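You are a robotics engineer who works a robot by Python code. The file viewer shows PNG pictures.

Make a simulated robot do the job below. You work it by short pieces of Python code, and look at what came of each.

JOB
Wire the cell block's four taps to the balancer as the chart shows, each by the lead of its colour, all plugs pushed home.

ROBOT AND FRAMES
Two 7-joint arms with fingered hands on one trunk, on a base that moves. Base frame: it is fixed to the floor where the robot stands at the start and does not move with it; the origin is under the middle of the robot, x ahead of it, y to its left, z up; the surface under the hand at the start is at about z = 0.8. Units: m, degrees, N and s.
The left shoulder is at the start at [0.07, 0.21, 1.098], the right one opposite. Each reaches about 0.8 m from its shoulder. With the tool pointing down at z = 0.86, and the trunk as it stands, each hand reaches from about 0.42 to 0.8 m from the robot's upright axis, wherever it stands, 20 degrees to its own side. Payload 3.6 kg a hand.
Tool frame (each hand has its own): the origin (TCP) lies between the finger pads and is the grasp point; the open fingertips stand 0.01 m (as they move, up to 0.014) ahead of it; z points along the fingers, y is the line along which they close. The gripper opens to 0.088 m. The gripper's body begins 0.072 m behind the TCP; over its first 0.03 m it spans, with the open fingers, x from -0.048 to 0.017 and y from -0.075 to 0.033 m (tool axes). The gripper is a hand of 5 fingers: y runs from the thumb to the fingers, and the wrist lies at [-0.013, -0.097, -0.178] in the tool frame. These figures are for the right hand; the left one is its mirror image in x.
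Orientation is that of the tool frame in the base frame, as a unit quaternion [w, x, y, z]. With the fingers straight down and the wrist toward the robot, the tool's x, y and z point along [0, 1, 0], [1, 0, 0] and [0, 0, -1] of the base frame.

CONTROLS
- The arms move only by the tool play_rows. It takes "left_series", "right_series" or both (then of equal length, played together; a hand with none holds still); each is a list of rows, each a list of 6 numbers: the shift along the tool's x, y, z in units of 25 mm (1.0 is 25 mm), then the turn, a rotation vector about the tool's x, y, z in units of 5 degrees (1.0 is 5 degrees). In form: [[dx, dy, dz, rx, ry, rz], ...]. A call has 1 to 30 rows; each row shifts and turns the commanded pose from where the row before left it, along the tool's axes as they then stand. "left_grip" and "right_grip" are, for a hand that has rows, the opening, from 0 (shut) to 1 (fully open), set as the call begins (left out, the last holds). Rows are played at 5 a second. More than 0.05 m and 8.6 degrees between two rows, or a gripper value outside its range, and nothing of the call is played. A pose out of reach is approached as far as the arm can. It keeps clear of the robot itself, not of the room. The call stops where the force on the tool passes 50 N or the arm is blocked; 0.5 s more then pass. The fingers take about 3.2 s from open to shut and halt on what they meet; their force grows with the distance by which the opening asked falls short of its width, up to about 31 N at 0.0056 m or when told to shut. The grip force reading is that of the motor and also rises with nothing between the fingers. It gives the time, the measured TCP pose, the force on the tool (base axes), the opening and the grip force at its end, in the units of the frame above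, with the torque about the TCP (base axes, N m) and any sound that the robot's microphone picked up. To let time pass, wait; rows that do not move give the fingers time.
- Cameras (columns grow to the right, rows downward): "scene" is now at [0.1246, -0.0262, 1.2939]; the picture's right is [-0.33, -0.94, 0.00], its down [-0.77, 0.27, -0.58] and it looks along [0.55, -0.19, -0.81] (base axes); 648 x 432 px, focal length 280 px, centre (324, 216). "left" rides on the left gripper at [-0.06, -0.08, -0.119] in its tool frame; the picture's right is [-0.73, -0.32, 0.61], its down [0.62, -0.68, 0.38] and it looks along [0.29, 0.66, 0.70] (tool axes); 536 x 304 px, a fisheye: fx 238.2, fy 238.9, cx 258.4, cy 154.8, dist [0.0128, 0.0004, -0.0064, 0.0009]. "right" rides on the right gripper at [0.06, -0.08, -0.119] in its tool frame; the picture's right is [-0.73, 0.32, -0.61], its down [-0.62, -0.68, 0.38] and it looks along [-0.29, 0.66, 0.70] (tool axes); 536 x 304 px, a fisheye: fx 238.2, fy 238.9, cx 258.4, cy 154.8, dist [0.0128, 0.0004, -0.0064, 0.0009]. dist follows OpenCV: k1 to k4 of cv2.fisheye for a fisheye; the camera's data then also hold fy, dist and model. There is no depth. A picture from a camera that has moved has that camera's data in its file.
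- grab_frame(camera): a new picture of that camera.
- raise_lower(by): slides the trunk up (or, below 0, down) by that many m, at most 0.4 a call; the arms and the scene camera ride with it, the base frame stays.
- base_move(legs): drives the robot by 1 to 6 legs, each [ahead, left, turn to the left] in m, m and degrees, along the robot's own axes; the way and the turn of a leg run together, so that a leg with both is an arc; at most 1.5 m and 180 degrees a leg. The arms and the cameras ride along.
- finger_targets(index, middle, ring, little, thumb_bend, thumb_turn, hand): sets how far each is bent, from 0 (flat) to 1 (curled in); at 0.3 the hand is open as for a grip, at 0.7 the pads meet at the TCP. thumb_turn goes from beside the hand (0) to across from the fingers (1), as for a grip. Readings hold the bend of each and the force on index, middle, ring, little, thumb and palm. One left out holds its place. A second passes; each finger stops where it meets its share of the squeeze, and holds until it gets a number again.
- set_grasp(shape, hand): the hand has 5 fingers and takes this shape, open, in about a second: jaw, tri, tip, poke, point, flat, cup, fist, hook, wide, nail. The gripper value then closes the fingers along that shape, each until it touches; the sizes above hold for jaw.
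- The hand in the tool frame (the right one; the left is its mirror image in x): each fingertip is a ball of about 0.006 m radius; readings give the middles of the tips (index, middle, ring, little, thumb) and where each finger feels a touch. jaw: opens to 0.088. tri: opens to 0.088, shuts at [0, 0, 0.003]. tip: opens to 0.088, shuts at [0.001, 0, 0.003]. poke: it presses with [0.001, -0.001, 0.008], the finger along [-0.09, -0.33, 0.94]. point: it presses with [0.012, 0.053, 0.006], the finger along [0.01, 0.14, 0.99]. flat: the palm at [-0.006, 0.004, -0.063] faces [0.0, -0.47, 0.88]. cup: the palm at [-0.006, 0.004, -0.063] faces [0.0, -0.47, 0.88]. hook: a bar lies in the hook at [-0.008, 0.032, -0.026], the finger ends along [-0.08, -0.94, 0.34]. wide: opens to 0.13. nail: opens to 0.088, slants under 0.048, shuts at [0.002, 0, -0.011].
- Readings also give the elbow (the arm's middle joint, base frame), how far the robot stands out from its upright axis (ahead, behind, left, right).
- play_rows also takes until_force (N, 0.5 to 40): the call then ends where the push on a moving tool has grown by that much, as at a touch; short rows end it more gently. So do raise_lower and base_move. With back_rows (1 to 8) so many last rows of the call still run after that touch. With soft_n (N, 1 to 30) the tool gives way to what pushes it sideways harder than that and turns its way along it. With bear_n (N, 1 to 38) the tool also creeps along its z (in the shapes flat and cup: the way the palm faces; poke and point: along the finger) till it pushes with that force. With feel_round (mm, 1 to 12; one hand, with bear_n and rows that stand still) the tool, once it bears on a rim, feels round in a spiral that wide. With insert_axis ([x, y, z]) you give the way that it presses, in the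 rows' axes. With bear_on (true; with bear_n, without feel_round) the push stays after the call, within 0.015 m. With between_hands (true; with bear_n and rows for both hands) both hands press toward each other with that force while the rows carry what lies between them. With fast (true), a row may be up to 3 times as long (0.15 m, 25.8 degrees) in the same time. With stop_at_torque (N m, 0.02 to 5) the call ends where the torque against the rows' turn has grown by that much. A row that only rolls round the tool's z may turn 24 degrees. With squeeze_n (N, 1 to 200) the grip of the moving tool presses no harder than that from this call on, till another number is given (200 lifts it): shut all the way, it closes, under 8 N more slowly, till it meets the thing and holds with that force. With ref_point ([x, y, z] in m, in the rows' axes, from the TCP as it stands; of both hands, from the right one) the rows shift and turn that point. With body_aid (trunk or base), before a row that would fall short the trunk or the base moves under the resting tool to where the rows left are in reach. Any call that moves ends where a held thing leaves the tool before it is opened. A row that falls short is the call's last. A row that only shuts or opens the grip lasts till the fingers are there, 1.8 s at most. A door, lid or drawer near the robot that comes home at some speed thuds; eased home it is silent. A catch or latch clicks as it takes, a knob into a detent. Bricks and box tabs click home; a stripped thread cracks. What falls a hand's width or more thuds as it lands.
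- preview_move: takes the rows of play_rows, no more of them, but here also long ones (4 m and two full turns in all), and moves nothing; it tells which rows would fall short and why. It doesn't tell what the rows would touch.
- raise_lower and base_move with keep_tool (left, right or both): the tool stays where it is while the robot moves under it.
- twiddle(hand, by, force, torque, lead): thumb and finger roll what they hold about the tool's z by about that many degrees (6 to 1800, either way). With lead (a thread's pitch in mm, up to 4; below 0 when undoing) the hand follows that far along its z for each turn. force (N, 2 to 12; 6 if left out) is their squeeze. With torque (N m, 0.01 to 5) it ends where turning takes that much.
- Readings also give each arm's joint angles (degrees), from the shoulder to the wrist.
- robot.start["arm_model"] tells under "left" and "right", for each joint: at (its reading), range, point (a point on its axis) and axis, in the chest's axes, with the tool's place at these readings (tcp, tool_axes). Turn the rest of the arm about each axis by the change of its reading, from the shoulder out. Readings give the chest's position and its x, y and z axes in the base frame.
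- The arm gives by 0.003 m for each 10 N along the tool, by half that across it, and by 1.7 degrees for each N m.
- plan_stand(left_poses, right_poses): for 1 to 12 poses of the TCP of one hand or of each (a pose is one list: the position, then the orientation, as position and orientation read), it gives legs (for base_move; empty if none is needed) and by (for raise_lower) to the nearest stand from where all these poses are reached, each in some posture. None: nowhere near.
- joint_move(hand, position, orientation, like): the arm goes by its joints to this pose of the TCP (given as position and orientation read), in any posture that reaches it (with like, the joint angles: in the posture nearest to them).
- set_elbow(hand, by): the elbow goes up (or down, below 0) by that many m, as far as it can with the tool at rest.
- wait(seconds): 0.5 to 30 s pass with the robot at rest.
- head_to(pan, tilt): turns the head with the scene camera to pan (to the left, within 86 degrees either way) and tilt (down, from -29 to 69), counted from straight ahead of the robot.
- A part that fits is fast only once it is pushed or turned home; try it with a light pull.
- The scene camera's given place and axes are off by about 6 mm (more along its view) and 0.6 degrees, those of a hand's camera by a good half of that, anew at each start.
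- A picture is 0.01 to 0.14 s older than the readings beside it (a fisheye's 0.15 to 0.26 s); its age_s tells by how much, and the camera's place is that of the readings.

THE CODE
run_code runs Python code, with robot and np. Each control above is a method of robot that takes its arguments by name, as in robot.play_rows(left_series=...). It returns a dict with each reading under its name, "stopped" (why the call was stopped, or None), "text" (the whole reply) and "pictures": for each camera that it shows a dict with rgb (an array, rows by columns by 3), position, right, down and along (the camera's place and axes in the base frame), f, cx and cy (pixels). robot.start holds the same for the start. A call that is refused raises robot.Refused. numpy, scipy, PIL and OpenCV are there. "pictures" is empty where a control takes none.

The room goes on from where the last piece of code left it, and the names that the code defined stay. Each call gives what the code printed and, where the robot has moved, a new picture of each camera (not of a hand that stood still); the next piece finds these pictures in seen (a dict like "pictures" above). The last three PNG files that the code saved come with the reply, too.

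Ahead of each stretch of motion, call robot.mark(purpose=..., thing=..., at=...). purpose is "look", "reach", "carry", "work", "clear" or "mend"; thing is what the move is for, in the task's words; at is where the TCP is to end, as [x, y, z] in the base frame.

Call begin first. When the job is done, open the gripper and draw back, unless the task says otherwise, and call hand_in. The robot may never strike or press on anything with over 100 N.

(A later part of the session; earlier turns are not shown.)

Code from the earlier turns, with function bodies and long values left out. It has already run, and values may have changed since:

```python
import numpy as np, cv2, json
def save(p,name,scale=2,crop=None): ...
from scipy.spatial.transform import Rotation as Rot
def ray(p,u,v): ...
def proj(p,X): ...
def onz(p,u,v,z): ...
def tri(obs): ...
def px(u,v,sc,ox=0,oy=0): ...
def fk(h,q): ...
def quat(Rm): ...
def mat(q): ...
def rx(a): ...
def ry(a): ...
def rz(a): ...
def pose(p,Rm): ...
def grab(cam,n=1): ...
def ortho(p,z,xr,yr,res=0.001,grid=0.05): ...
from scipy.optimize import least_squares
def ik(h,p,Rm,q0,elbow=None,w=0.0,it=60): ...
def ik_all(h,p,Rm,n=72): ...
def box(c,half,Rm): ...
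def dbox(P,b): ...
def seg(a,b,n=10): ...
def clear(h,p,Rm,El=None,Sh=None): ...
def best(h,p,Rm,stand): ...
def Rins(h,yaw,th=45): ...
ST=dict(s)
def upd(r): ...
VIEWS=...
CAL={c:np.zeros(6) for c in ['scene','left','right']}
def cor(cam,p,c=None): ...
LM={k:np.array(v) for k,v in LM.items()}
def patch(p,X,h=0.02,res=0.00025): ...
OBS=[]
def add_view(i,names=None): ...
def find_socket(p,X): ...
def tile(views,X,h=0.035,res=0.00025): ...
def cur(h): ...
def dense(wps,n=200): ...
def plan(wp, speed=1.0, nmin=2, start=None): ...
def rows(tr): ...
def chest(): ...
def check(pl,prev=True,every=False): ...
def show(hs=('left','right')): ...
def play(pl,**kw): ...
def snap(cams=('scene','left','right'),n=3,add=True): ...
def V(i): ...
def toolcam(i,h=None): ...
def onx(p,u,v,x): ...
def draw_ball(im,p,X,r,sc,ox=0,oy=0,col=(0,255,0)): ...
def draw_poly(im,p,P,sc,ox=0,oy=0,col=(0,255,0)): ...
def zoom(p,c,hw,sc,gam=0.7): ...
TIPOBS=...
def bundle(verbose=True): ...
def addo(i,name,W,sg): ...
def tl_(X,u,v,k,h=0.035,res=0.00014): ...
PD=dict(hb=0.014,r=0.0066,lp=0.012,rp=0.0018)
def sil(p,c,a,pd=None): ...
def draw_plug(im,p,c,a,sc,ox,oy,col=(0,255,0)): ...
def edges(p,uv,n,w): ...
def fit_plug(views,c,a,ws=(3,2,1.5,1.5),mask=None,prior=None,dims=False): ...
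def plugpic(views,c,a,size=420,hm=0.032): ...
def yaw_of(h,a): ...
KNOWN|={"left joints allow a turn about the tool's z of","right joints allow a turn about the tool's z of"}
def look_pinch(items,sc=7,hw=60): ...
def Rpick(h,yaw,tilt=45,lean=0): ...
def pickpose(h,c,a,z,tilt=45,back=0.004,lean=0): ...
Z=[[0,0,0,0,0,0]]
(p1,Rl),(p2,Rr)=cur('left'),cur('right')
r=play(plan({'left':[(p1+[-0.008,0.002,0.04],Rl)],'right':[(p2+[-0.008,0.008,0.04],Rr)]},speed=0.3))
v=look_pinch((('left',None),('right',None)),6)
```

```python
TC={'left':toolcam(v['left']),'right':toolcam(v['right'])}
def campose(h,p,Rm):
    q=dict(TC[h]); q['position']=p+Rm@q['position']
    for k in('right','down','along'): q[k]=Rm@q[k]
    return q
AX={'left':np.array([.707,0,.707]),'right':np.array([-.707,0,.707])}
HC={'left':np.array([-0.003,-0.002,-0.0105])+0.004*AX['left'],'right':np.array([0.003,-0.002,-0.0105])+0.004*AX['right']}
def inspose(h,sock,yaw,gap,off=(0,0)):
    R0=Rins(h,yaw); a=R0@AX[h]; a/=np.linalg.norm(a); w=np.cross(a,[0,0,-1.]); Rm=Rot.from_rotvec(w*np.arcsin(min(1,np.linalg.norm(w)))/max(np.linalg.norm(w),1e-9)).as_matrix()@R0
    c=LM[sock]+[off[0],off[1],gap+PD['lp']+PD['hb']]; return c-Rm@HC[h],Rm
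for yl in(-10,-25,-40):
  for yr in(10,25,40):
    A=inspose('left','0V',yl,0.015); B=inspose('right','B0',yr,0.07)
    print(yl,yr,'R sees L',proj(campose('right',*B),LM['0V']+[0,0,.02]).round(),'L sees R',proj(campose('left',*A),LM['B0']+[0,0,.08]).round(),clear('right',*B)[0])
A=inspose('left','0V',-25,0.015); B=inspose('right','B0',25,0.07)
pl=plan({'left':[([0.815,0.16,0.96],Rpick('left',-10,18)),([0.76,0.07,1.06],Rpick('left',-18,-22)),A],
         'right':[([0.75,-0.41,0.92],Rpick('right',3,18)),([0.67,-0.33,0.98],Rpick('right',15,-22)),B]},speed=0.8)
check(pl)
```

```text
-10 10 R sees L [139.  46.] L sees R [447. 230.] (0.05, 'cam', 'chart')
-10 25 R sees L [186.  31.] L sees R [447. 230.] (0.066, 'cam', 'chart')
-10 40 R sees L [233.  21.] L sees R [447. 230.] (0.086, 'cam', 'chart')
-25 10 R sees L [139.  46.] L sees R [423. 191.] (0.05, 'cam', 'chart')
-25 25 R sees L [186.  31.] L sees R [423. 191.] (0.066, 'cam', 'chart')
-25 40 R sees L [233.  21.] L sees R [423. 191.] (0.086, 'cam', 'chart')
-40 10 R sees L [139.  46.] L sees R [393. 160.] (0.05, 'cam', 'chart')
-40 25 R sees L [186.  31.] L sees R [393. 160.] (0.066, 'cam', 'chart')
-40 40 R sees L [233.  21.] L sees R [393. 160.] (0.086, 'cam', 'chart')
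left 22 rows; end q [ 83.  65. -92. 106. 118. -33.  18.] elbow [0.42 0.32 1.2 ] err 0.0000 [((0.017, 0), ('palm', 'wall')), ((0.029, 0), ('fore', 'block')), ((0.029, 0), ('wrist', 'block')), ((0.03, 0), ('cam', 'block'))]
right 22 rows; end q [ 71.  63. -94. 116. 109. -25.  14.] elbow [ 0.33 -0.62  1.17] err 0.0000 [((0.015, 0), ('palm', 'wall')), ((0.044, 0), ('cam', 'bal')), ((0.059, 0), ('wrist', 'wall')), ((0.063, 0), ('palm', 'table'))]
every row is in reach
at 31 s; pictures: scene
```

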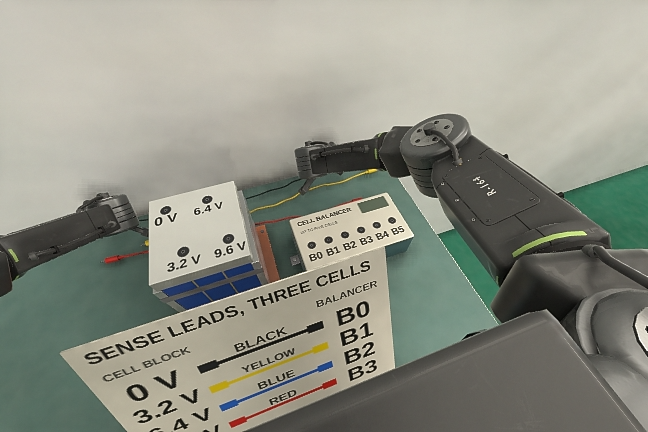

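```python
r=play(pl)
v=snap()
def held(h):
    p,Rm=cur(h); return p+Rm@HC[h],Rm@AX[h]
def heldpic(v,hs=('left','right'),size=520,hm=0.045):
    out=[]
    for h in hs:
        o='left' if h=='right' else 'right'
        out.append(plugpic([V(v[k]) for k in ('scene',o,h)],*held(h),size=size,hm=hm))
    save(np.vstack(out),'a.png',1)
heldpic(v)
```

```text
t 36.2 stopped: None {'left_touch': [[-0.0029, 0.0057, -0.0096], None, None, None, [-0.0022, -0.0087, -0.0103]], 'right_touch': [[0.0027, 0.0042, -0.0088], None, None, None, [0.0022, -0.0076, -0.0096]]} chest z 1.2217
left miss mm [-0.4 -0.9  0.4] deg 0.10
right miss mm [-0.5 -1.1 -2.8] deg 0.21
left [ 0.6692 -0.0306  1.0452] F [-0.2, -0.3, 0.4] M [0.0, 0.0, 0.01] open 0.0072 gf 4.6 ff [4.2, 0.0, 0.0, 0.0, 4.2, 0.0] 
   idx [-0.0038  0.0081 -0.0105] thb [-0.0022 -0.0123 -0.012 ] mid world [ 0.6698 -0.0244  1.0553] q [ 84.  65. -94. 106. 118. -33.  18.] elb [0.42 0.32 1.2 ] [(0.051, 'palm', 'block'), (0.089, 'wrist', 'block')]
right [ 0.5584 -0.2597  0.9649] F [0.3, 0.8, -1.0] M [-0.03, 0.02, 0.01] open 0.0073 gf 4.3 ff [4.1, 0.1, 0.0, 0.0, 4.1, 0.1] 
   idx [ 0.0034  0.008  -0.0103] thb [ 0.0018 -0.013  -0.0121] mid world [ 0.5587 -0.2663  0.9746] q [ 71.  63. -95. 116. 109. -25.  15.] elb [ 0.33 -0.62  1.17] [(0.065, 'cam', 'chart'), (0.095, 'wrist', 'chart')]
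view 29 scene ['0V', '3.2', '6.4', '9.6', 'B0', 'B1', 'B2', 'B3', 'B4', 'B5']
view 30 left ['6.4', '9.6', 'B1', 'B2']
view 31 right ['3.2', '6.4', '9.6', 'B1']
at 36 s; pictures: scene, right, left, a.png
```

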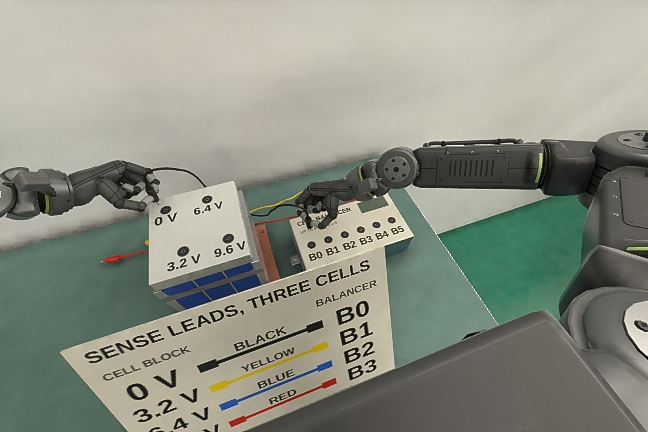

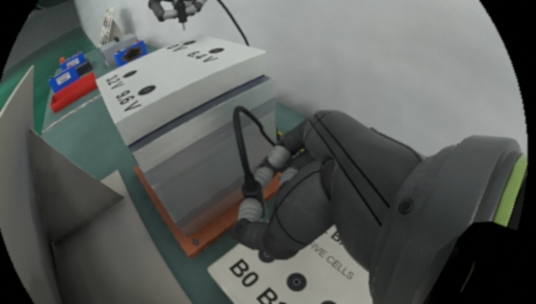

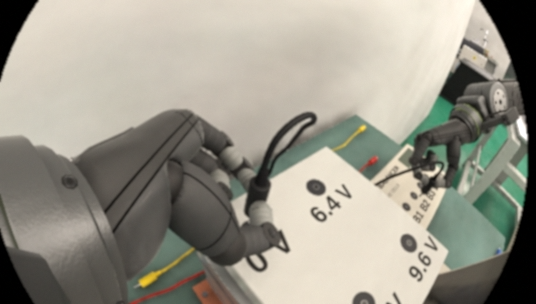

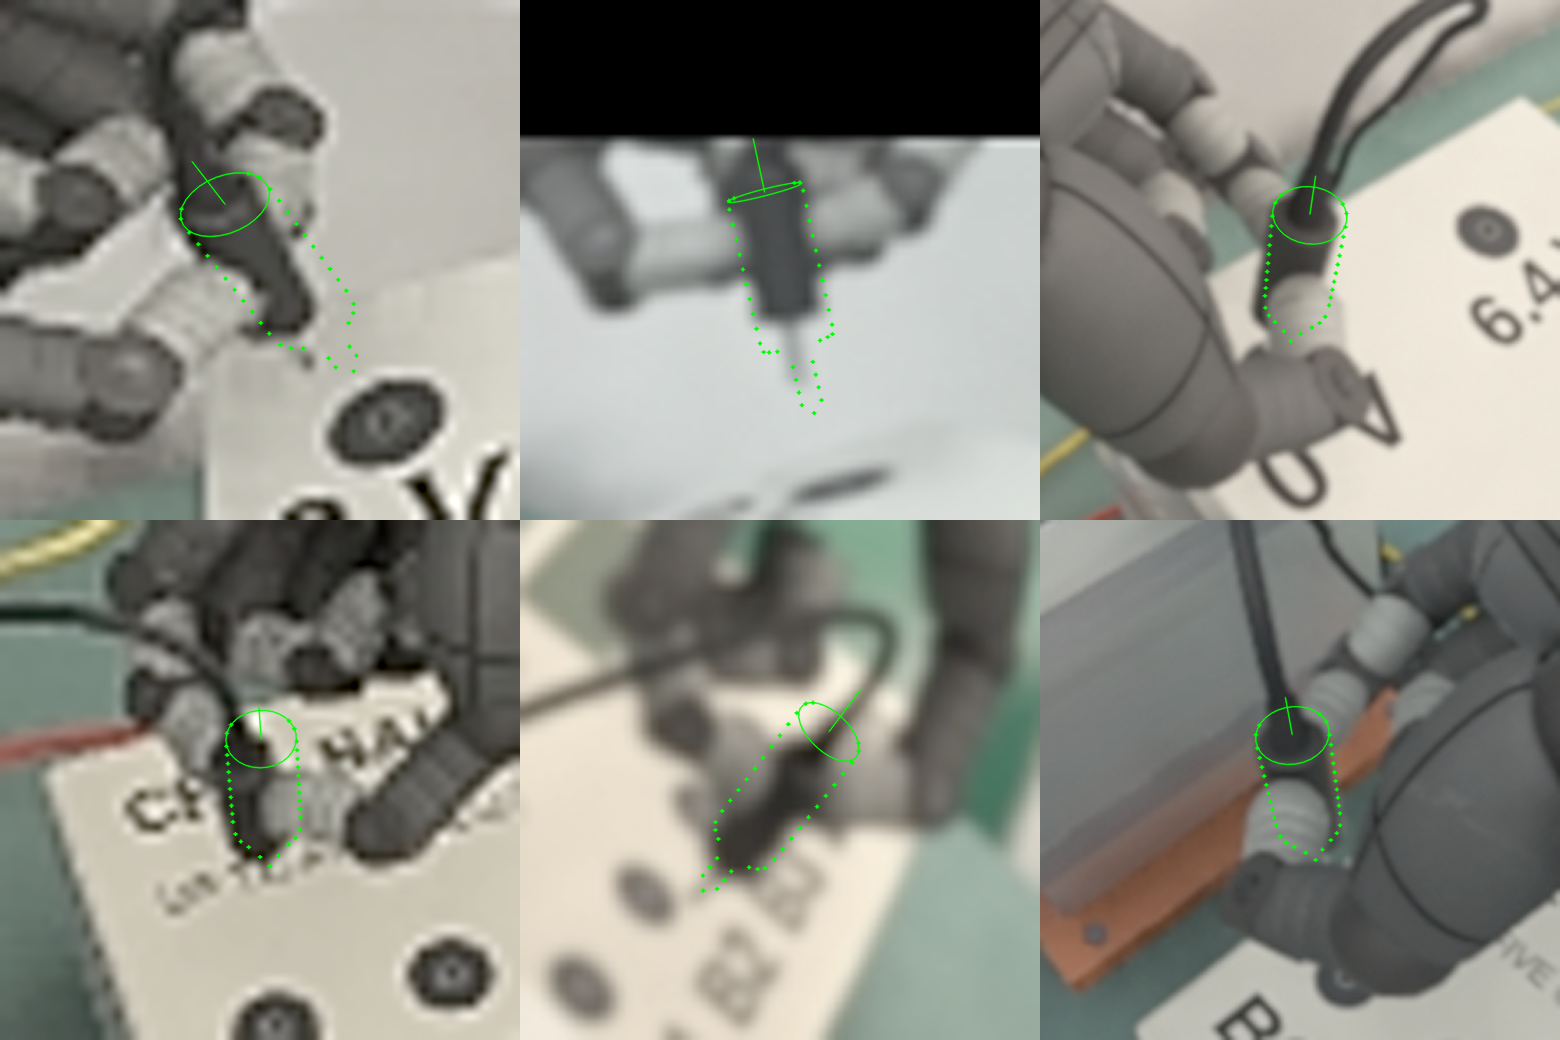

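```python
VC={}; FS={c:0. for c in CAL}
def V(i):
    cam,p=VIEWS[i]; q=cor(cam,p,CAL[cam]+VC.get(i,0)); q['f']=p['f']*(1+FS[cam])
    if 'fy' in p: q['fy']=p['fy']*(1+FS[cam])
    return q
def toolcam(i,h=None):
    cam,p=VIEWS[i]; h=h or cam
    q=V(i)
    if h==cam:
        c=cor(cam,p); q.update({k:c[k] for k in('position','right','down','along')})
    t=np.array(p['state'][h+'_position']); Rm=mat(p['state'][h+'_orientation'])
    q['position']=Rm.T@(q['position']-t)
    for k in('right','down','along'): q[k]=Rm.T@q[k]
    return q
from scipy.sparse import lil_matrix
VP=np.r_[[.0007]*3,[.002]*3]
def bundle(verbose=True):
    names=sorted({o[1] for o in OBS}); cams=list(CAL); vs=sorted({o[0] for o in OBS}); nl=3*len(names)
    x0=np.r_[np.concatenate([CAL[c] for c in cams]),[FS[c] for c in cams],np.concatenate([LM[n] for n in names]),np.concatenate([VC.get(i,np.zeros(6)) for i in vs])]
    pri=np.r_[[.005,.005,.008],[.008]*3,[.003,.003,.005],[.005]*3,[.003,.003,.005],[.005]*3,[.005]*3]
    G={i:[o for o in OBS if o[0]==i] for i in vs}
    G={i:([names.index(o[1]) for o in g],np.array([o[2] for o in g]),np.array([o[3] for o in g])[:,None]) for i,g in G.items()}
    def f(x):
        for i,c in enumerate(cams): CAL[c]=x[6*i:6*i+6]; FS[c]=x[18+i]
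        Lm=x[21:21+nl].reshape(-1,3); W=x[21+nl:].reshape(-1,6)
        for j,i in enumerate(vs): VC[i]=W[j]
        return np.r_[np.concatenate([((proj(V(i),Lm[g[0]])-g[1])/g[2]).ravel() for i,g in G.items()]),np.concatenate([(proj(toolcam(i,h),X)-uv)/(2*sg) for i,h,X,uv,sg in TIPOBS]),x[:21]/pri,(W/VP).ravel()]
    r=least_squares(f,x0,loss='soft_l1',f_scale=2,x_scale=0.001,max_nfev=15); f(r.x.copy())
    sd=np.sqrt(np.diag(np.linalg.pinv(r.jac.T@r.jac)))
    for i,n in enumerate(names): LM[n]=r.x[21+3*i:24+3*i].copy()
    if verbose:
        for i,c in enumerate(cams): print(c,(CAL[c][:3]*1000).round(1),np.degrees(CAL[c][3:]).round(2),'f %.4f'%FS[c],'sd',(sd[6*i:6*i+3]*1000).round(1))
        for i,n in enumerate(names):
            if n not in('B4','B5'): print(n,LM[n],(sd[21+3*i:24+3*i]*1000).round(1))
        print({i:round(float(np.sqrt(np.mean((proj(V(i),r.x[21:21+nl].reshape(-1,3)[g[0]])-g[1])**2))),2) for i,g in G.items()},[(proj(toolcam(i,h),X)-uv).round(1) for i,h,X,uv,sg in TIPOBS])
        print({i:(round(1000*float(np.linalg.norm(VC[i][:3])),1),round(float(np.degrees(np.linalg.norm(VC[i][3:]))),2)) for i in vs})
bundle()
def gridpic(views,c,size=560,hm=0.032,a=None):
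    out=[]
    for p in views:
        hw=int(np.clip(hm/np.linalg.norm(p['position']-c)*p['f']*1.1,10,90)); sc=size/(2*hw)
        im,ox,oy=zoom(p,proj(p,c),hw,sc,0.9); st=5 if hw<30 else 10
        for u in range((ox//st+1)*st,ox+2*hw,st):
            x=int((u-ox+.5)*sc); cv2.line(im,(x,0),(x,8),(255,0,0),1); cv2.putText(im,str(u),(x-12,20),0,0.4,(255,0,0),1)
            for w in range((oy//st+1)*st,oy+2*hw,st): cv2.circle(im,(x,int((w-oy+.5)*sc)),1,(255,0,0),-1)
        for w in range((oy//st+1)*st,oy+2*hw,st): cv2.putText(im,str(w),(0,int((w-oy+.5)*sc)+4),0,0.4,(255,0,0),1)
        out.append((im[:size,:size],ox,oy,sc))
    return out
gp=[gridpic([V(v[k]) for k in ks],held(h)[0]+[0,0,-0.008]) for h,ks in(('left',('scene','right','left')),('right',('scene','left','right')))]
save(np.vstack([np.hstack([g[0] for g in row]) for row in gp]),'a.png',1)
```

```text
scene [-3.2 -0.6 -5.1] [-0.4   0.08  0.04] f -0.0013 sd [1.7 1.6 2.5]
left [-0.4 -0.3 -1.2] [ 0.25  0.17 -0.3 ] f 0.0030 sd [0.8 0.6 1.1]
right [ 2.7  0.4 -5.2] [0.19 0.09 0.19] f -0.0040 sd [0.7 0.8 1.5]
0V [ 0.6711 -0.0255  1.0044] [0.9 0.7 1. ]
3.2 [ 0.569  -0.0414  1.0043] [0.8 0.7 0.9]
6.4 [ 0.6644 -0.1002  1.0042] [0.8 0.7 0.9]
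9.6 [ 0.5623 -0.1162  1.004 ] [0.7 0.7 0.9]
B0 [ 0.5599 -0.267   0.8725] [0.9 0.8 1.4]
B1 [ 0.5563 -0.3071  0.8725] [0.9 0.8 1.4]
B2 [ 0.5527 -0.347   0.8725] [0.9 0.9 1.5]
B3 [ 0.549  -0.3871  0.8724] [1.  0.9 1.7]
kRc [ 0.7899 -0.4552  0.8097] [1.5 1.6 1.7]
yLc [0.7727 0.0837 0.8076] [2.  1.2 4.4]
{0: 0.04, 1: 0.05, 2: 0.03, 3: 0.03, 4: 0.06, 5: 0.07, 6: 0.03, 7: 0.07, 8: 0.03, 9: 0.2, 10: 0.1, 11: 0.04, 12: 0.03, 13: 0.03, 14: 0.08, 29: 0.03, 30: 0.06, 31: 0.06} [array([-1.8,  1.2]), array([-1.3, -0.6]), array([1. , 1.2]), array([-1.2, -0.1])]
{0: (0.2, 0.05), 1: (0.8, 0.12), 2: (0.5, 0.09), 3: (0.1, 0.02), 4: (0.3, 0.1), 5: (0.8, 0.11), 6: (0.1, 0.02), 7: (0.6, 0.12), 8: (0.3, 0.08), 9: (0.4, 0.06), 10: (0.1, 0.02), 11: (0.6, 0.1), 12: (0.1, 0.01), 13: (0.1, 0.01), 14: (0.2, 0.02), 29: (0.1, 0.02), 30: (0.6, 0.07), 31: (1.0, 0.05)}
at 36 s; pictures: a.png
```

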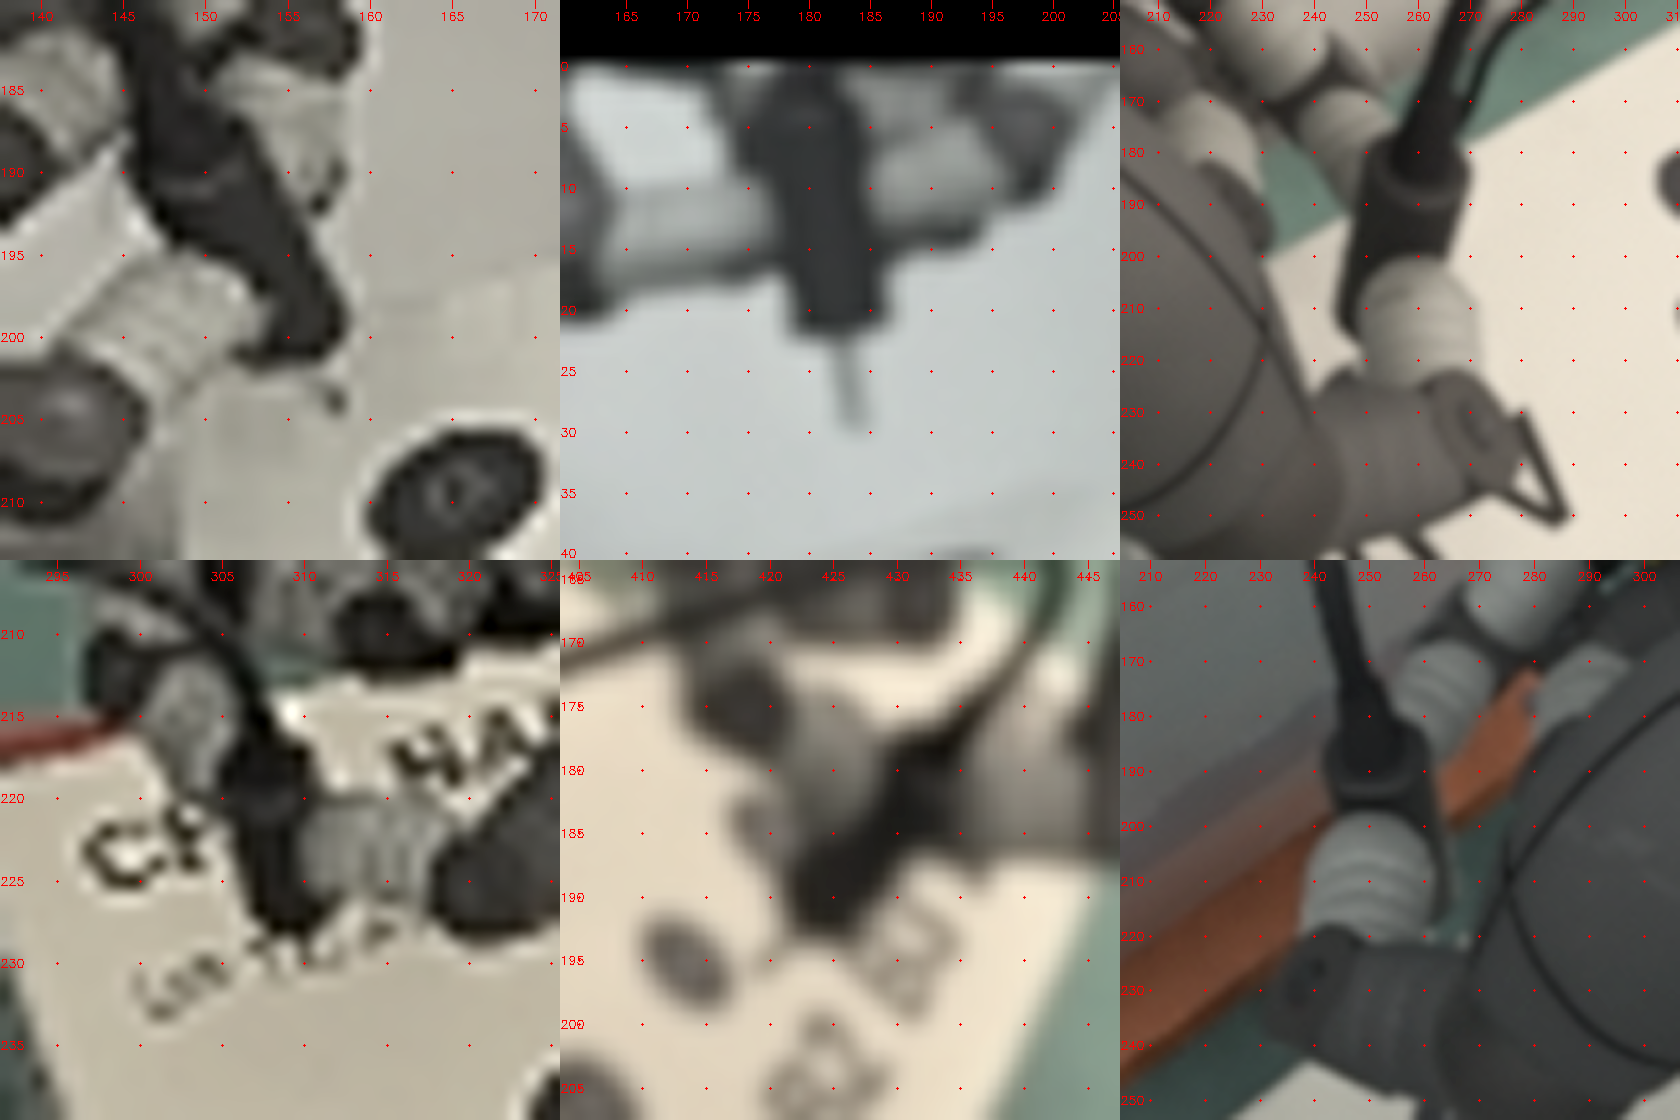

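```python
def kp_fit(kps,c,a,dims=False):
    e1=np.cross(a,[.3,.5,.8]);e1/=np.linalg.norm(e1);e2=np.cross(a,e1)
    def un(x): return c+x[:3],Rot.from_rotvec(e1*x[3]+e2*x[4]).apply(a/np.linalg.norm(a)),PD['hb']+x[5],PD['lp']+x[6]
    def f(x):
        cc,aa,hb,lp=un(x); pt={'r':cc-aa*hb,'f':cc+aa*hb,'t':cc+aa*(hb+lp),'c':cc}
        return np.r_[np.concatenate([(proj(p,pt[k])-uv)/sg for p,k,uv,sg in kps]),x[5:]/(0.003 if dims else 1e-5),x[:5]/[.01,.01,.01,.3,.3]]
    r=least_squares(f,np.zeros(7),x_scale=[.001]*3+[.05]*2+[.001]*2); print('kp res',r.fun[:-7].round(1)); return un(r.x)
Sv,Lv,Rv=V(v['scene']),V(v['left']),V(v['right'])
c,a,hb,lp=kp_fit([(Sv,'r',(149,189),.5),(Sv,'f',(155.2,199.2),.4),(Sv,'t',(158.1,204.4),.3),(Rv,'r',(179,3),.8),(Rv,'f',(182.3,21.7),.3),(Rv,'t',(183.7,30),.3),(Lv,'r',(259.8,185.3),.7),(Lv,'f',(253.5,211.5),1.5)],*held('left'),dims=True)
print(c,a,hb,lp); PDY=dict(PD); PD.update(hb=hb,lp=lp,r=0.0056,rp=0.0014)
def fmask(h):
    p0,Rm=cur(h); ft=np.array(ST[h+'_fingertips']); th=[p0+Rm@(ft[4]+[0,-d,-d*0.2]) for d in np.arange(0,0.03,0.004)]; th+=[p0+Rm@(ft[4]+[0,-0.022,-d]) for d in np.arange(0.005,0.03,0.005)]; ix=p0+Rm@ft[0]
    def m(j,p,P,uv,K):
        ok=np.ones(len(P),bool); d=P-p['position']; Ln=np.linalg.norm(d,axis=1); d=d/Ln[:,None]
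        for B in th+[ix]:
            t=d@(B-p['position']); ok&=~((np.linalg.norm(B-p['position']-t[:,None]*d,axis=1)<0.0068)&(t<Ln-0.001))
        return ok&(uv[:,1]>2)
    return m
c2,a2,n,e=fit_plug([Sv,Rv,Lv],c,a,ws=(1.5,1.2,1.2),mask=fmask('left'),dims=True); print(c2,a2,n,e,PD)
i1=plugpic([Sv,Rv,Lv],c2,a2,520)
print('tip-socket kp',(c+a*(hb+lp)-LM['0V'])*1000,'edge',(c2+a2*(PD['hb']+PD['lp'])-LM['0V'])*1000)
cr,ar,_,_=kp_fit([(Sv,'r',(307.6,218.6),.4),(Sv,'f',(309.0,226.2),.4),(Lv,'r',(432,180.5),.7),(Lv,'f',(424,190.2),.4),(Lv,'t',(419.2,195.3),.5),(Rv,'r',(251.3,187.3),.7),(Rv,'f',(256,212.5),1.5)],*held('right'))
cr2,ar2,n,e=fit_plug([Sv,Lv,Rv],cr,ar,ws=(1.5,1.2,1.2),mask=fmask('right')); print(cr,ar,cr2,ar2,n,e)
save(np.vstack([i1,plugpic([Sv,Lv,Rv],cr2,ar2,520)]),'a.png',1)
im,W=patch(Lv,LM['6.4'],0.014,0.00005); im2,_,_=zoom(Rv,proj(Rv,LM['9.6']),20,14); save(np.hstack([im[:560],im2[:560]]),'b.png',1)
```

```text
kp res [-0.9  0.9 -0.3  1.2 -0.   0.1  0.4  1.5  0.  -0.3  0.4 -0.1  0.2 -0.9  0.6 -0.3]
[ 0.6692 -0.0239  1.0508] [-0.0067  0.0729 -0.9973] 0.013213291576166806 0.013077364296964942
[ 0.67   -0.0241  1.0512] [-0.0063  0.1241 -0.9923] [24, 28, 22] 0.1277482214429123 {'hb': np.float64(0.013179740577948589), 'r': np.float64(0.006140804384990228), 'lp': np.float64(0.013908368323003056), 'rp': 0.0014}
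tip-socket kp [-2.0624  3.5074 20.2072] edge [-1.1963  4.7208 19.9121]
kp res [ 0.1 -0.1  1.5 -1.2  0.6 -1.4 -0.9  0.9  0.   1.2 -0.8 -0.3  0.8 -0.1]
[ 0.5581 -0.2647  0.9661] [-0.0219 -0.1022 -0.9945] [ 0.5579 -0.2646  0.9662] [-0.052  -0.0974 -0.9939] [20, 23, 20] 0.14871101339206028
at 36 s; pictures: a.png, b.png
```

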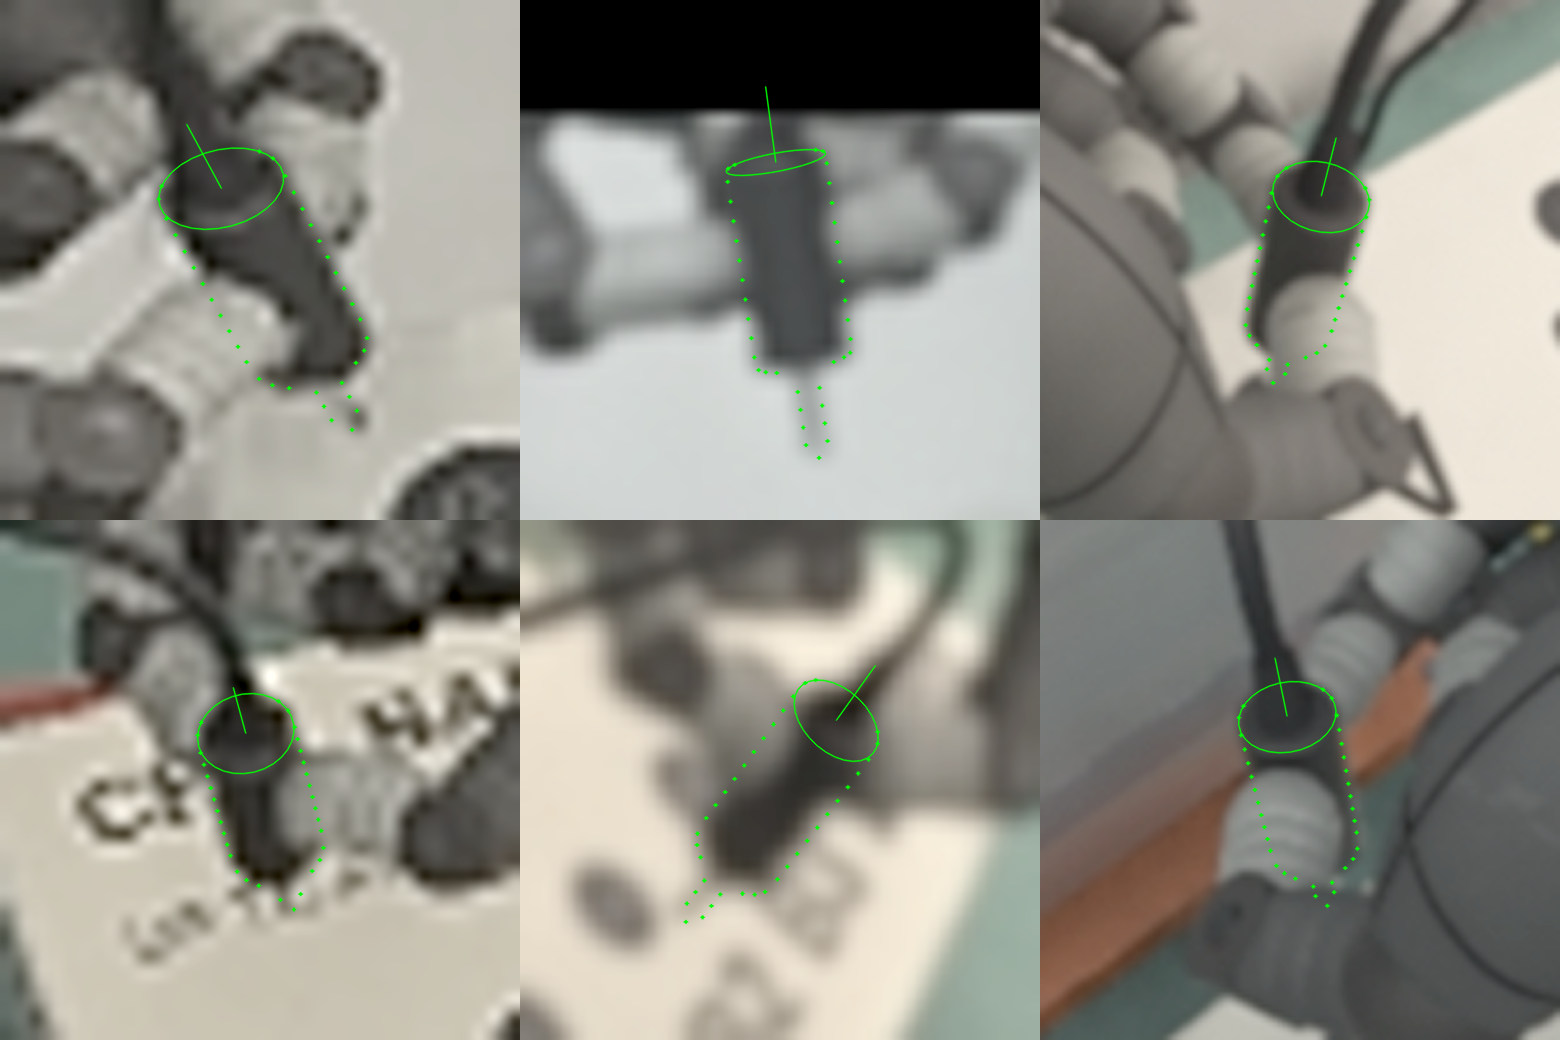

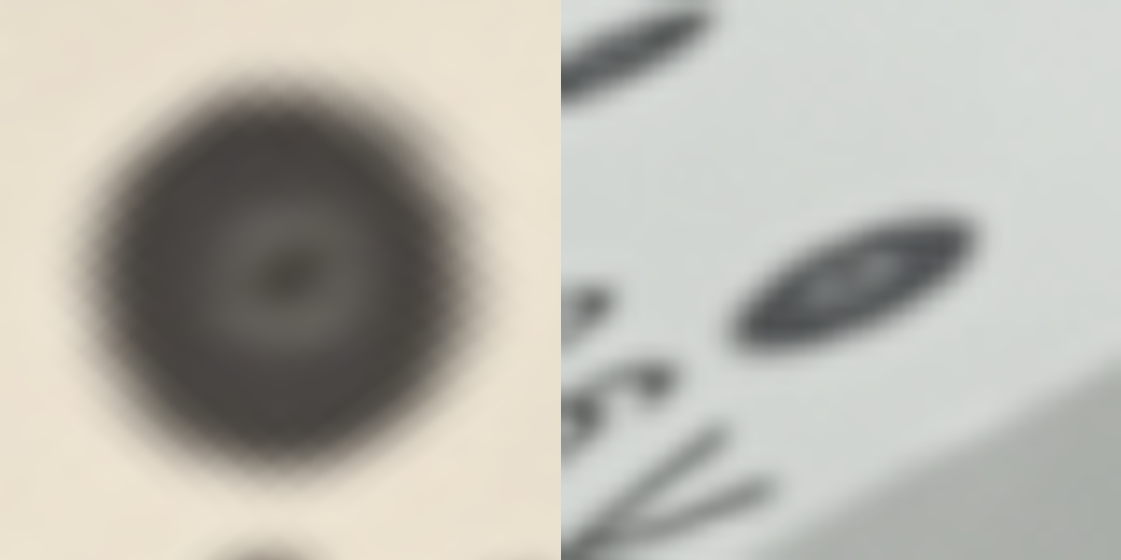

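```python
PD.update(hb=0.0132,r=0.006,lp=0.0135)
def set_held(h,c,a):
    p,Rm=cur(h); HC[h]=Rm.T@(c-p); AX[h]=Rm.T@(a/np.linalg.norm(a))
set_held('left',(c+c2)/2,a+a2); set_held('right',(cr+cr2)/2,ar+ar2); print(HC,AX)
r=play(plan({'left':[inspose('left','0V',-25,0.003)]},speed=0.3))
v=snap(n=5)
def local(i):
    g=[o for o in OBS if o[0]==i]
    if not g: return
    def f(x):
        VC[i]=x; return np.r_[((proj(V(i),np.array([LM[o[1]] for o in g]))-np.array([o[2] for o in g]))/0.2).ravel(),x/VP]
    f(least_squares(f,np.zeros(6),x_scale=0.001,loss='soft_l1',f_scale=2).x)
def measure(h,sock,v,ws=(1.8,1.2,1.2)):
    o='left' if h=='right' else 'right'
    for i in v.values(): local(i)
    vs=[V(v[k]) for k in('scene',o,h) if k in v]; c0,a0=held(h)
    c,a,n,e=fit_plug(vs,c0,a0,ws=ws,mask=fmask(h),prior=lambda c,a:np.r_[(c-c0)/0.003,(a-a0)/0.1])
    print(h,'tip-socket mm',((c+a*(PD['hb']+PD['lp'])-LM[sock])*1000).round(1),'axis',a,n,round(e,2),'| expected',((c0+a0*(PD['hb']+PD['lp'])-LM[sock])*1000).round(1))
    gp=gridpic(vs,c+a*0.01); raw=np.hstack([g[0] for g in gp])
    ims=[]
    for p,(im,ox,oy,sc) in zip(vs,gp):
        im=im.copy(); draw_plug(im,p,c,a,sc,ox,oy); t=np.linspace(0,2*np.pi,40)
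        draw_poly(im,p,LM[sock]+0.009*np.c_[np.cos(t),np.sin(t),0*t],sc,ox,oy,(0,200,255)); draw_poly(im,p,[LM[sock],LM[sock]+[0,0,0.02],LM[sock]+[0,0,0.045]],sc,ox,oy,(0,200,255)); ims.append(im)
    save(np.vstack([raw,np.hstack(ims)]),'a.png',1); return c,a
c,a=measure('left','0V',v)
```

```text
{'left': array([ 0.0002, -0.0024, -0.0085]), 'right': array([-0.0022, -0.0024, -0.004 ])} {'left': array([ 0.7647, -0.0458,  0.6427]), 'right': array([-0.758 , -0.0741,  0.648 ])}
t 37.8 stopped: None {'left_touch': [[-0.0033, 0.0049, -0.0103], None, None, None, [-0.0014, -0.0075, -0.0097]], 'right_touch': [[0.0036, 0.0044, -0.0091], None, None, None, [0.0022, -0.007, -0.0089]]} chest z 1.2217
left miss mm [-0.1 -0.3 -0.3] deg 0.18
left [ 0.6706 -0.0329  1.0287] F [0.1, 0.6, -0.2] M [0.03, 0.01, 0.0] open 0.0072 gf 5.0 ff [4.2, 0.1, 0.1, 0.0, 4.2, 0.1] 
   idx [-0.0038  0.0081 -0.0105] thb [-0.0022 -0.0123 -0.012 ] mid world [ 0.6711 -0.0258  1.0381] q [ 75.  65. -89. 104. 128. -30.   6.] elb [0.41 0.32 1.18] [(0.03, 'palm', 'block'), (0.069, 'wrist', 'block')]
view 32 scene ['3.2', '6.4', '9.6', 'B0', 'B1', 'B2', 'B3', 'B4', 'B5']
view 33 left ['6.4', '9.6', 'B2']
view 34 right ['3.2', '6.4', '9.6', 'B1']
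left tip-socket mm [0.3 0.3 3.7] axis [ 0.003   0.0215 -0.9998] [24, 26, 23] 0.15 | expected [-0.  -0.3  2.7]
at 38 s; pictures: scene, left, a.png
```

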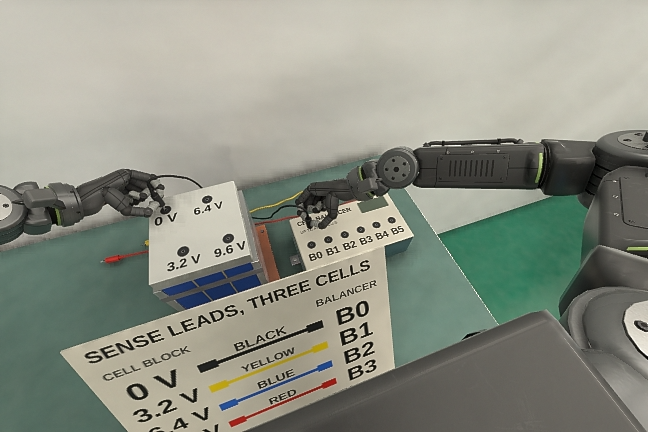

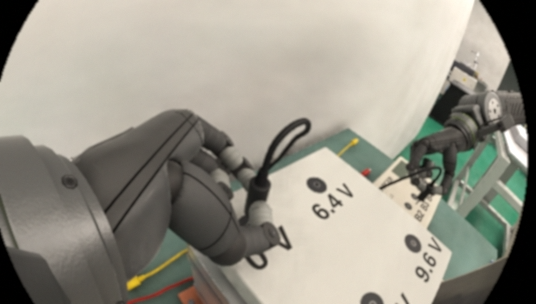

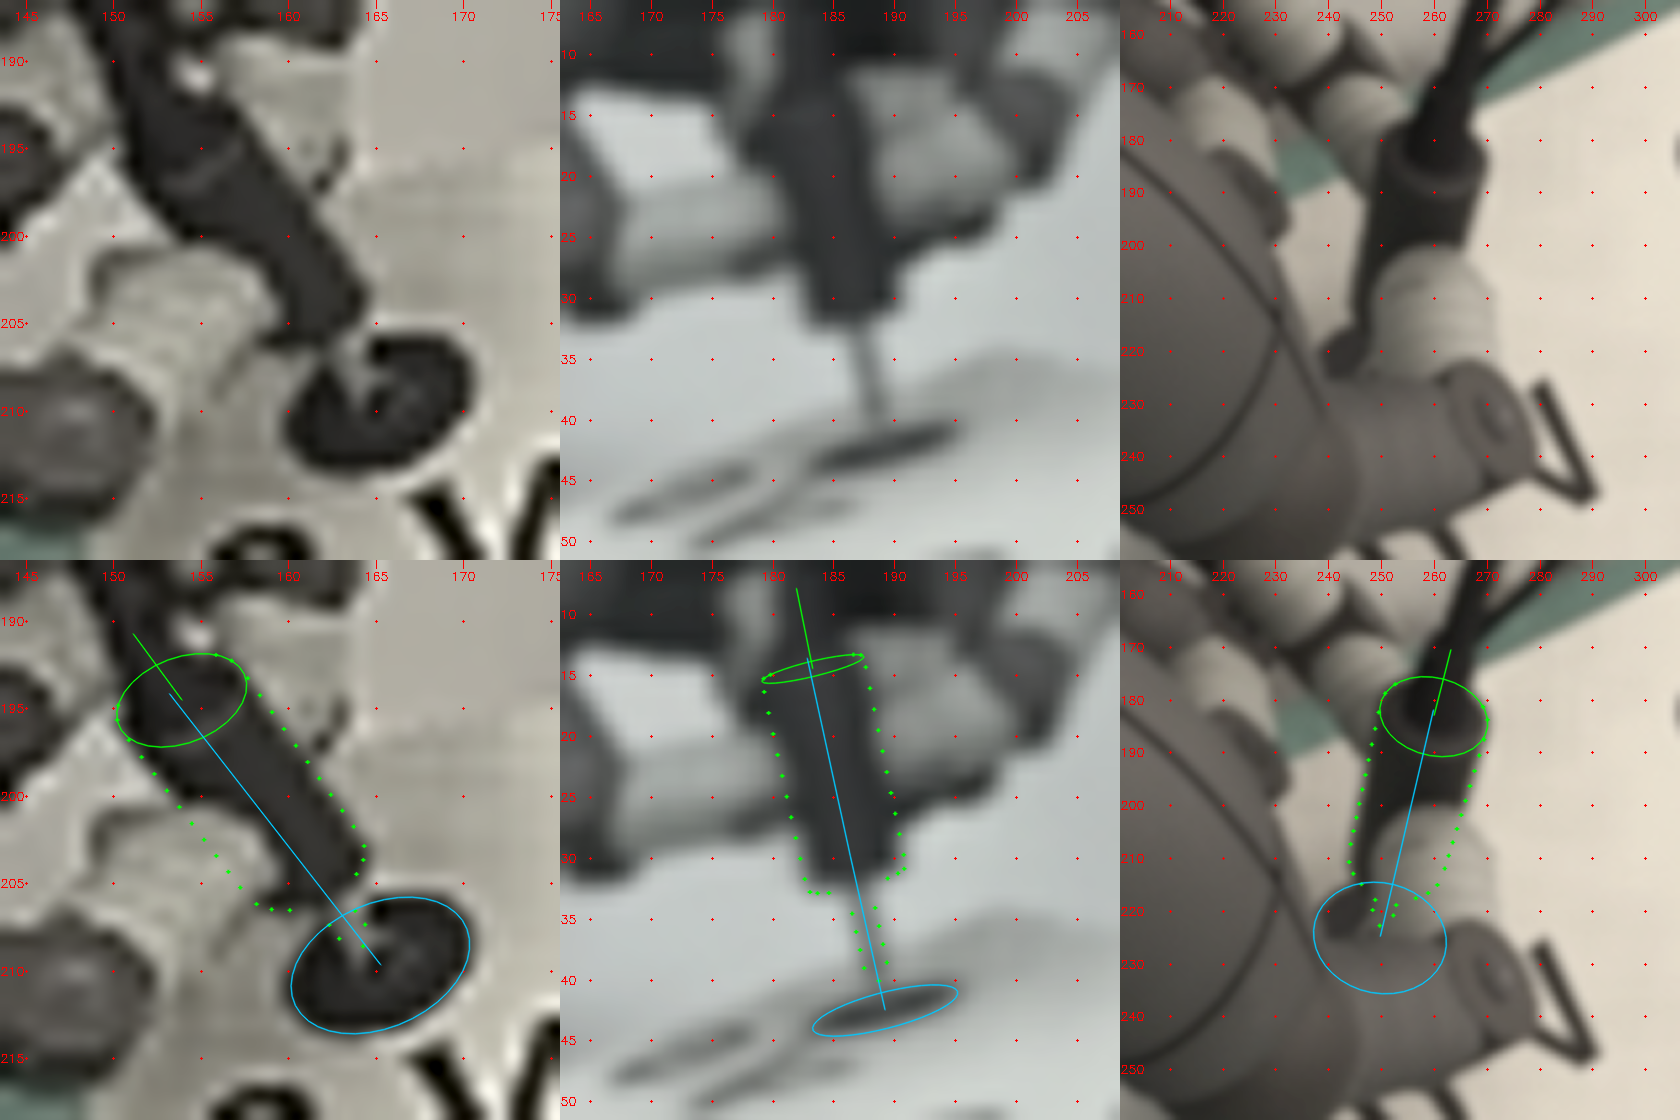

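```python
def line(h,d,step=0.002):
    p,Rm=cur(h); d=np.array(d,float); n=max(1,int(np.ceil(np.linalg.norm(d)/step))); return {h:[(p+d*i/n,Rm) for i in range(n+1)]}
set_held('left',c,a)
robot.mark(purpose='work',thing='black plug into 0 V',at=[0.6706,-0.033,1.011])
r=play(line('left',[-0.0003,-0.0003,-0.018],0.0015),until_force=4)
v=snap(n=3); c,a=measure('left','0V',v,ws=(2.5,1.5,1.2))
```

```text
t 40.2 stopped: stopped in row 10 (left hand): the force on the tool changed by as much as was asked; the commanded pose now lies on the row's line, as far along as the tool got {'left_touch': [[-0.0017, 0.0042, -0.0087], None, None, None, [-0.001, -0.0094, -0.0094]], 'right_touch': [[0.0027, 0.0033, -0.009], None, None, None, [0.0019, -0.0076, -0.0083]], 'stopped in row 10 (left hand)': "the force on the tool changed by as much as was asked; the commanded pose now lies on the row's line, as far along as the tool got"} chest z 1.2216
left miss mm [1.4 0.  8.7] deg 0.16
left [ 0.6717 -0.0332  1.0194] F [-0.4, -1.2, -1.9] M [-0.03, 0.05, 0.04] open 0.0072 gf 9.9 ff [7.5, 0.0, 0.0, 0.1, 7.7, 0.0] 
   idx [-0.0038  0.0081 -0.0105] thb [-0.0031 -0.0145 -0.0119] mid world [ 0.671  -0.0259  1.0291] q [ 74.  64. -88. 103. 128. -29.   4.] elb [0.42 0.32 1.18] [(0.021, 'palm', 'block'), (0.062, 'wrist', 'block')]
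view 35 scene ['3.2', '6.4', '9.6', 'B0', 'B1', 'B2', 'B3', 'B4', 'B5']
view 36 left ['6.4', '9.6', 'B2']
view 37 right ['3.2', '6.4', '9.6', 'B1']
left tip-socket mm [ 0.3 -0.  -5.3] axis [-0.0172 -0.0129 -0.9998] [24, 24, 19] 0.12 | expected [ 1.3  0.1 -5.5]
at 40 s; pictures: scene, left, a.png
```

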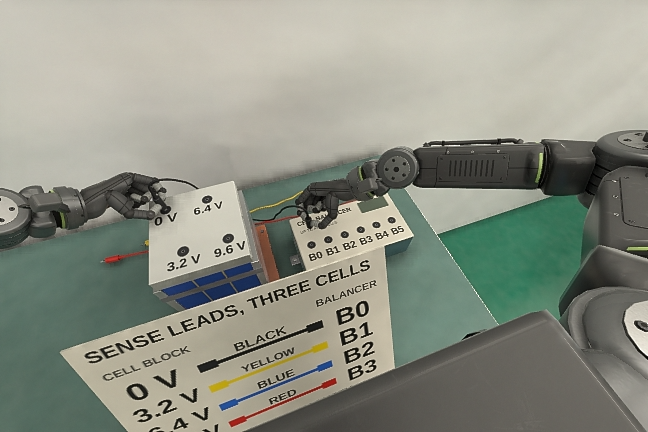

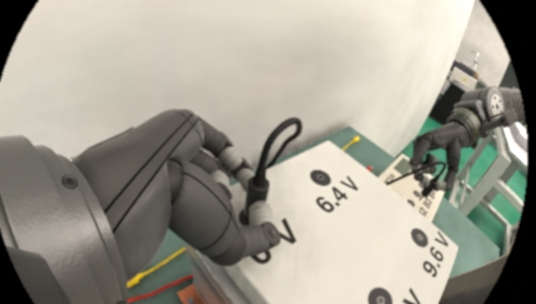

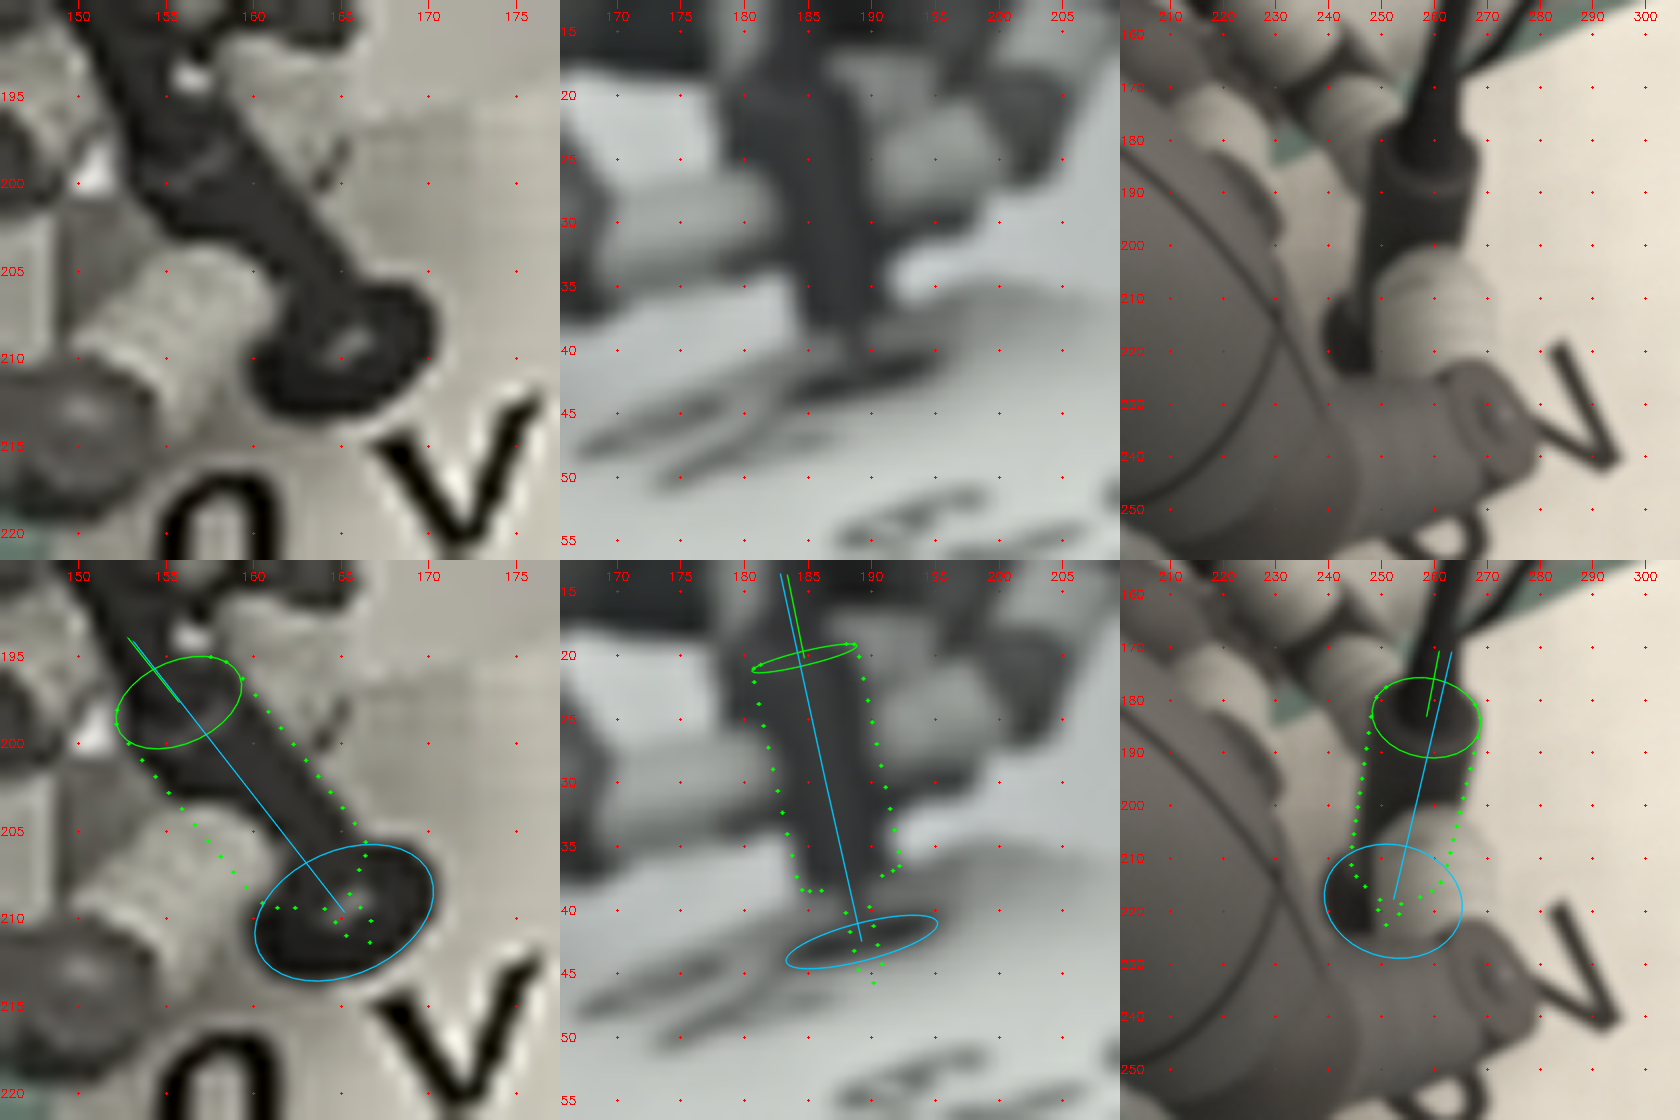

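```python
KNOWN|={'left_touch','right_touch'}
r=play(line('left',[0,0,-0.014],0.002),until_force=18,squeeze_n=25); print(r.get('left_touch'))
v=snap(n=3); c,a=measure('left','0V',v,ws=(2.5,1.5,1.2))
```

```text
t 42.1 stopped: None {'heard': 'snap'} chest z 1.2239
left miss mm [-0.4 -0.9  5.4] deg 0.36
left [ 0.6713 -0.0341  1.0108] F [1.2, -1.7, 12.3] M [0.15, -0.16, -0.03] open 0.0062 gf 24.7 ff [23.9, 0.1, 5.0, 0.0, 22.1, 0.0] 
   idx [-0.0028  0.0072 -0.0109] thb [-0.0042 -0.012  -0.0123] mid world [ 0.6714 -0.0269  1.0208] q [ 72.  64. -87. 102. 129. -29.   3.] elb [0.41 0.32 1.18] [(0.014, 'palm', 'block'), (0.054, 'wrist', 'block')]
[[0.0, 0.0039, -0.0067], None, [0.0284, 0.0095, -0.0299], None, [-0.0022, -0.0083, -0.008]]
view 38 scene ['3.2', '6.4', '9.6', 'B0', 'B1', 'B2', 'B3', 'B4', 'B5']
view 39 left ['6.4', '9.6', 'B3']
view 40 right ['3.2', '6.4', '9.6', 'B1']
left tip-socket mm [ -0.3  -1.5 -13.9] axis [-0.023  -0.0323 -0.9992] [17, 22, 15] 0.2 | expected [  1.   -0.8 -14.1]
at 42 s; pictures: scene, left, a.png
```

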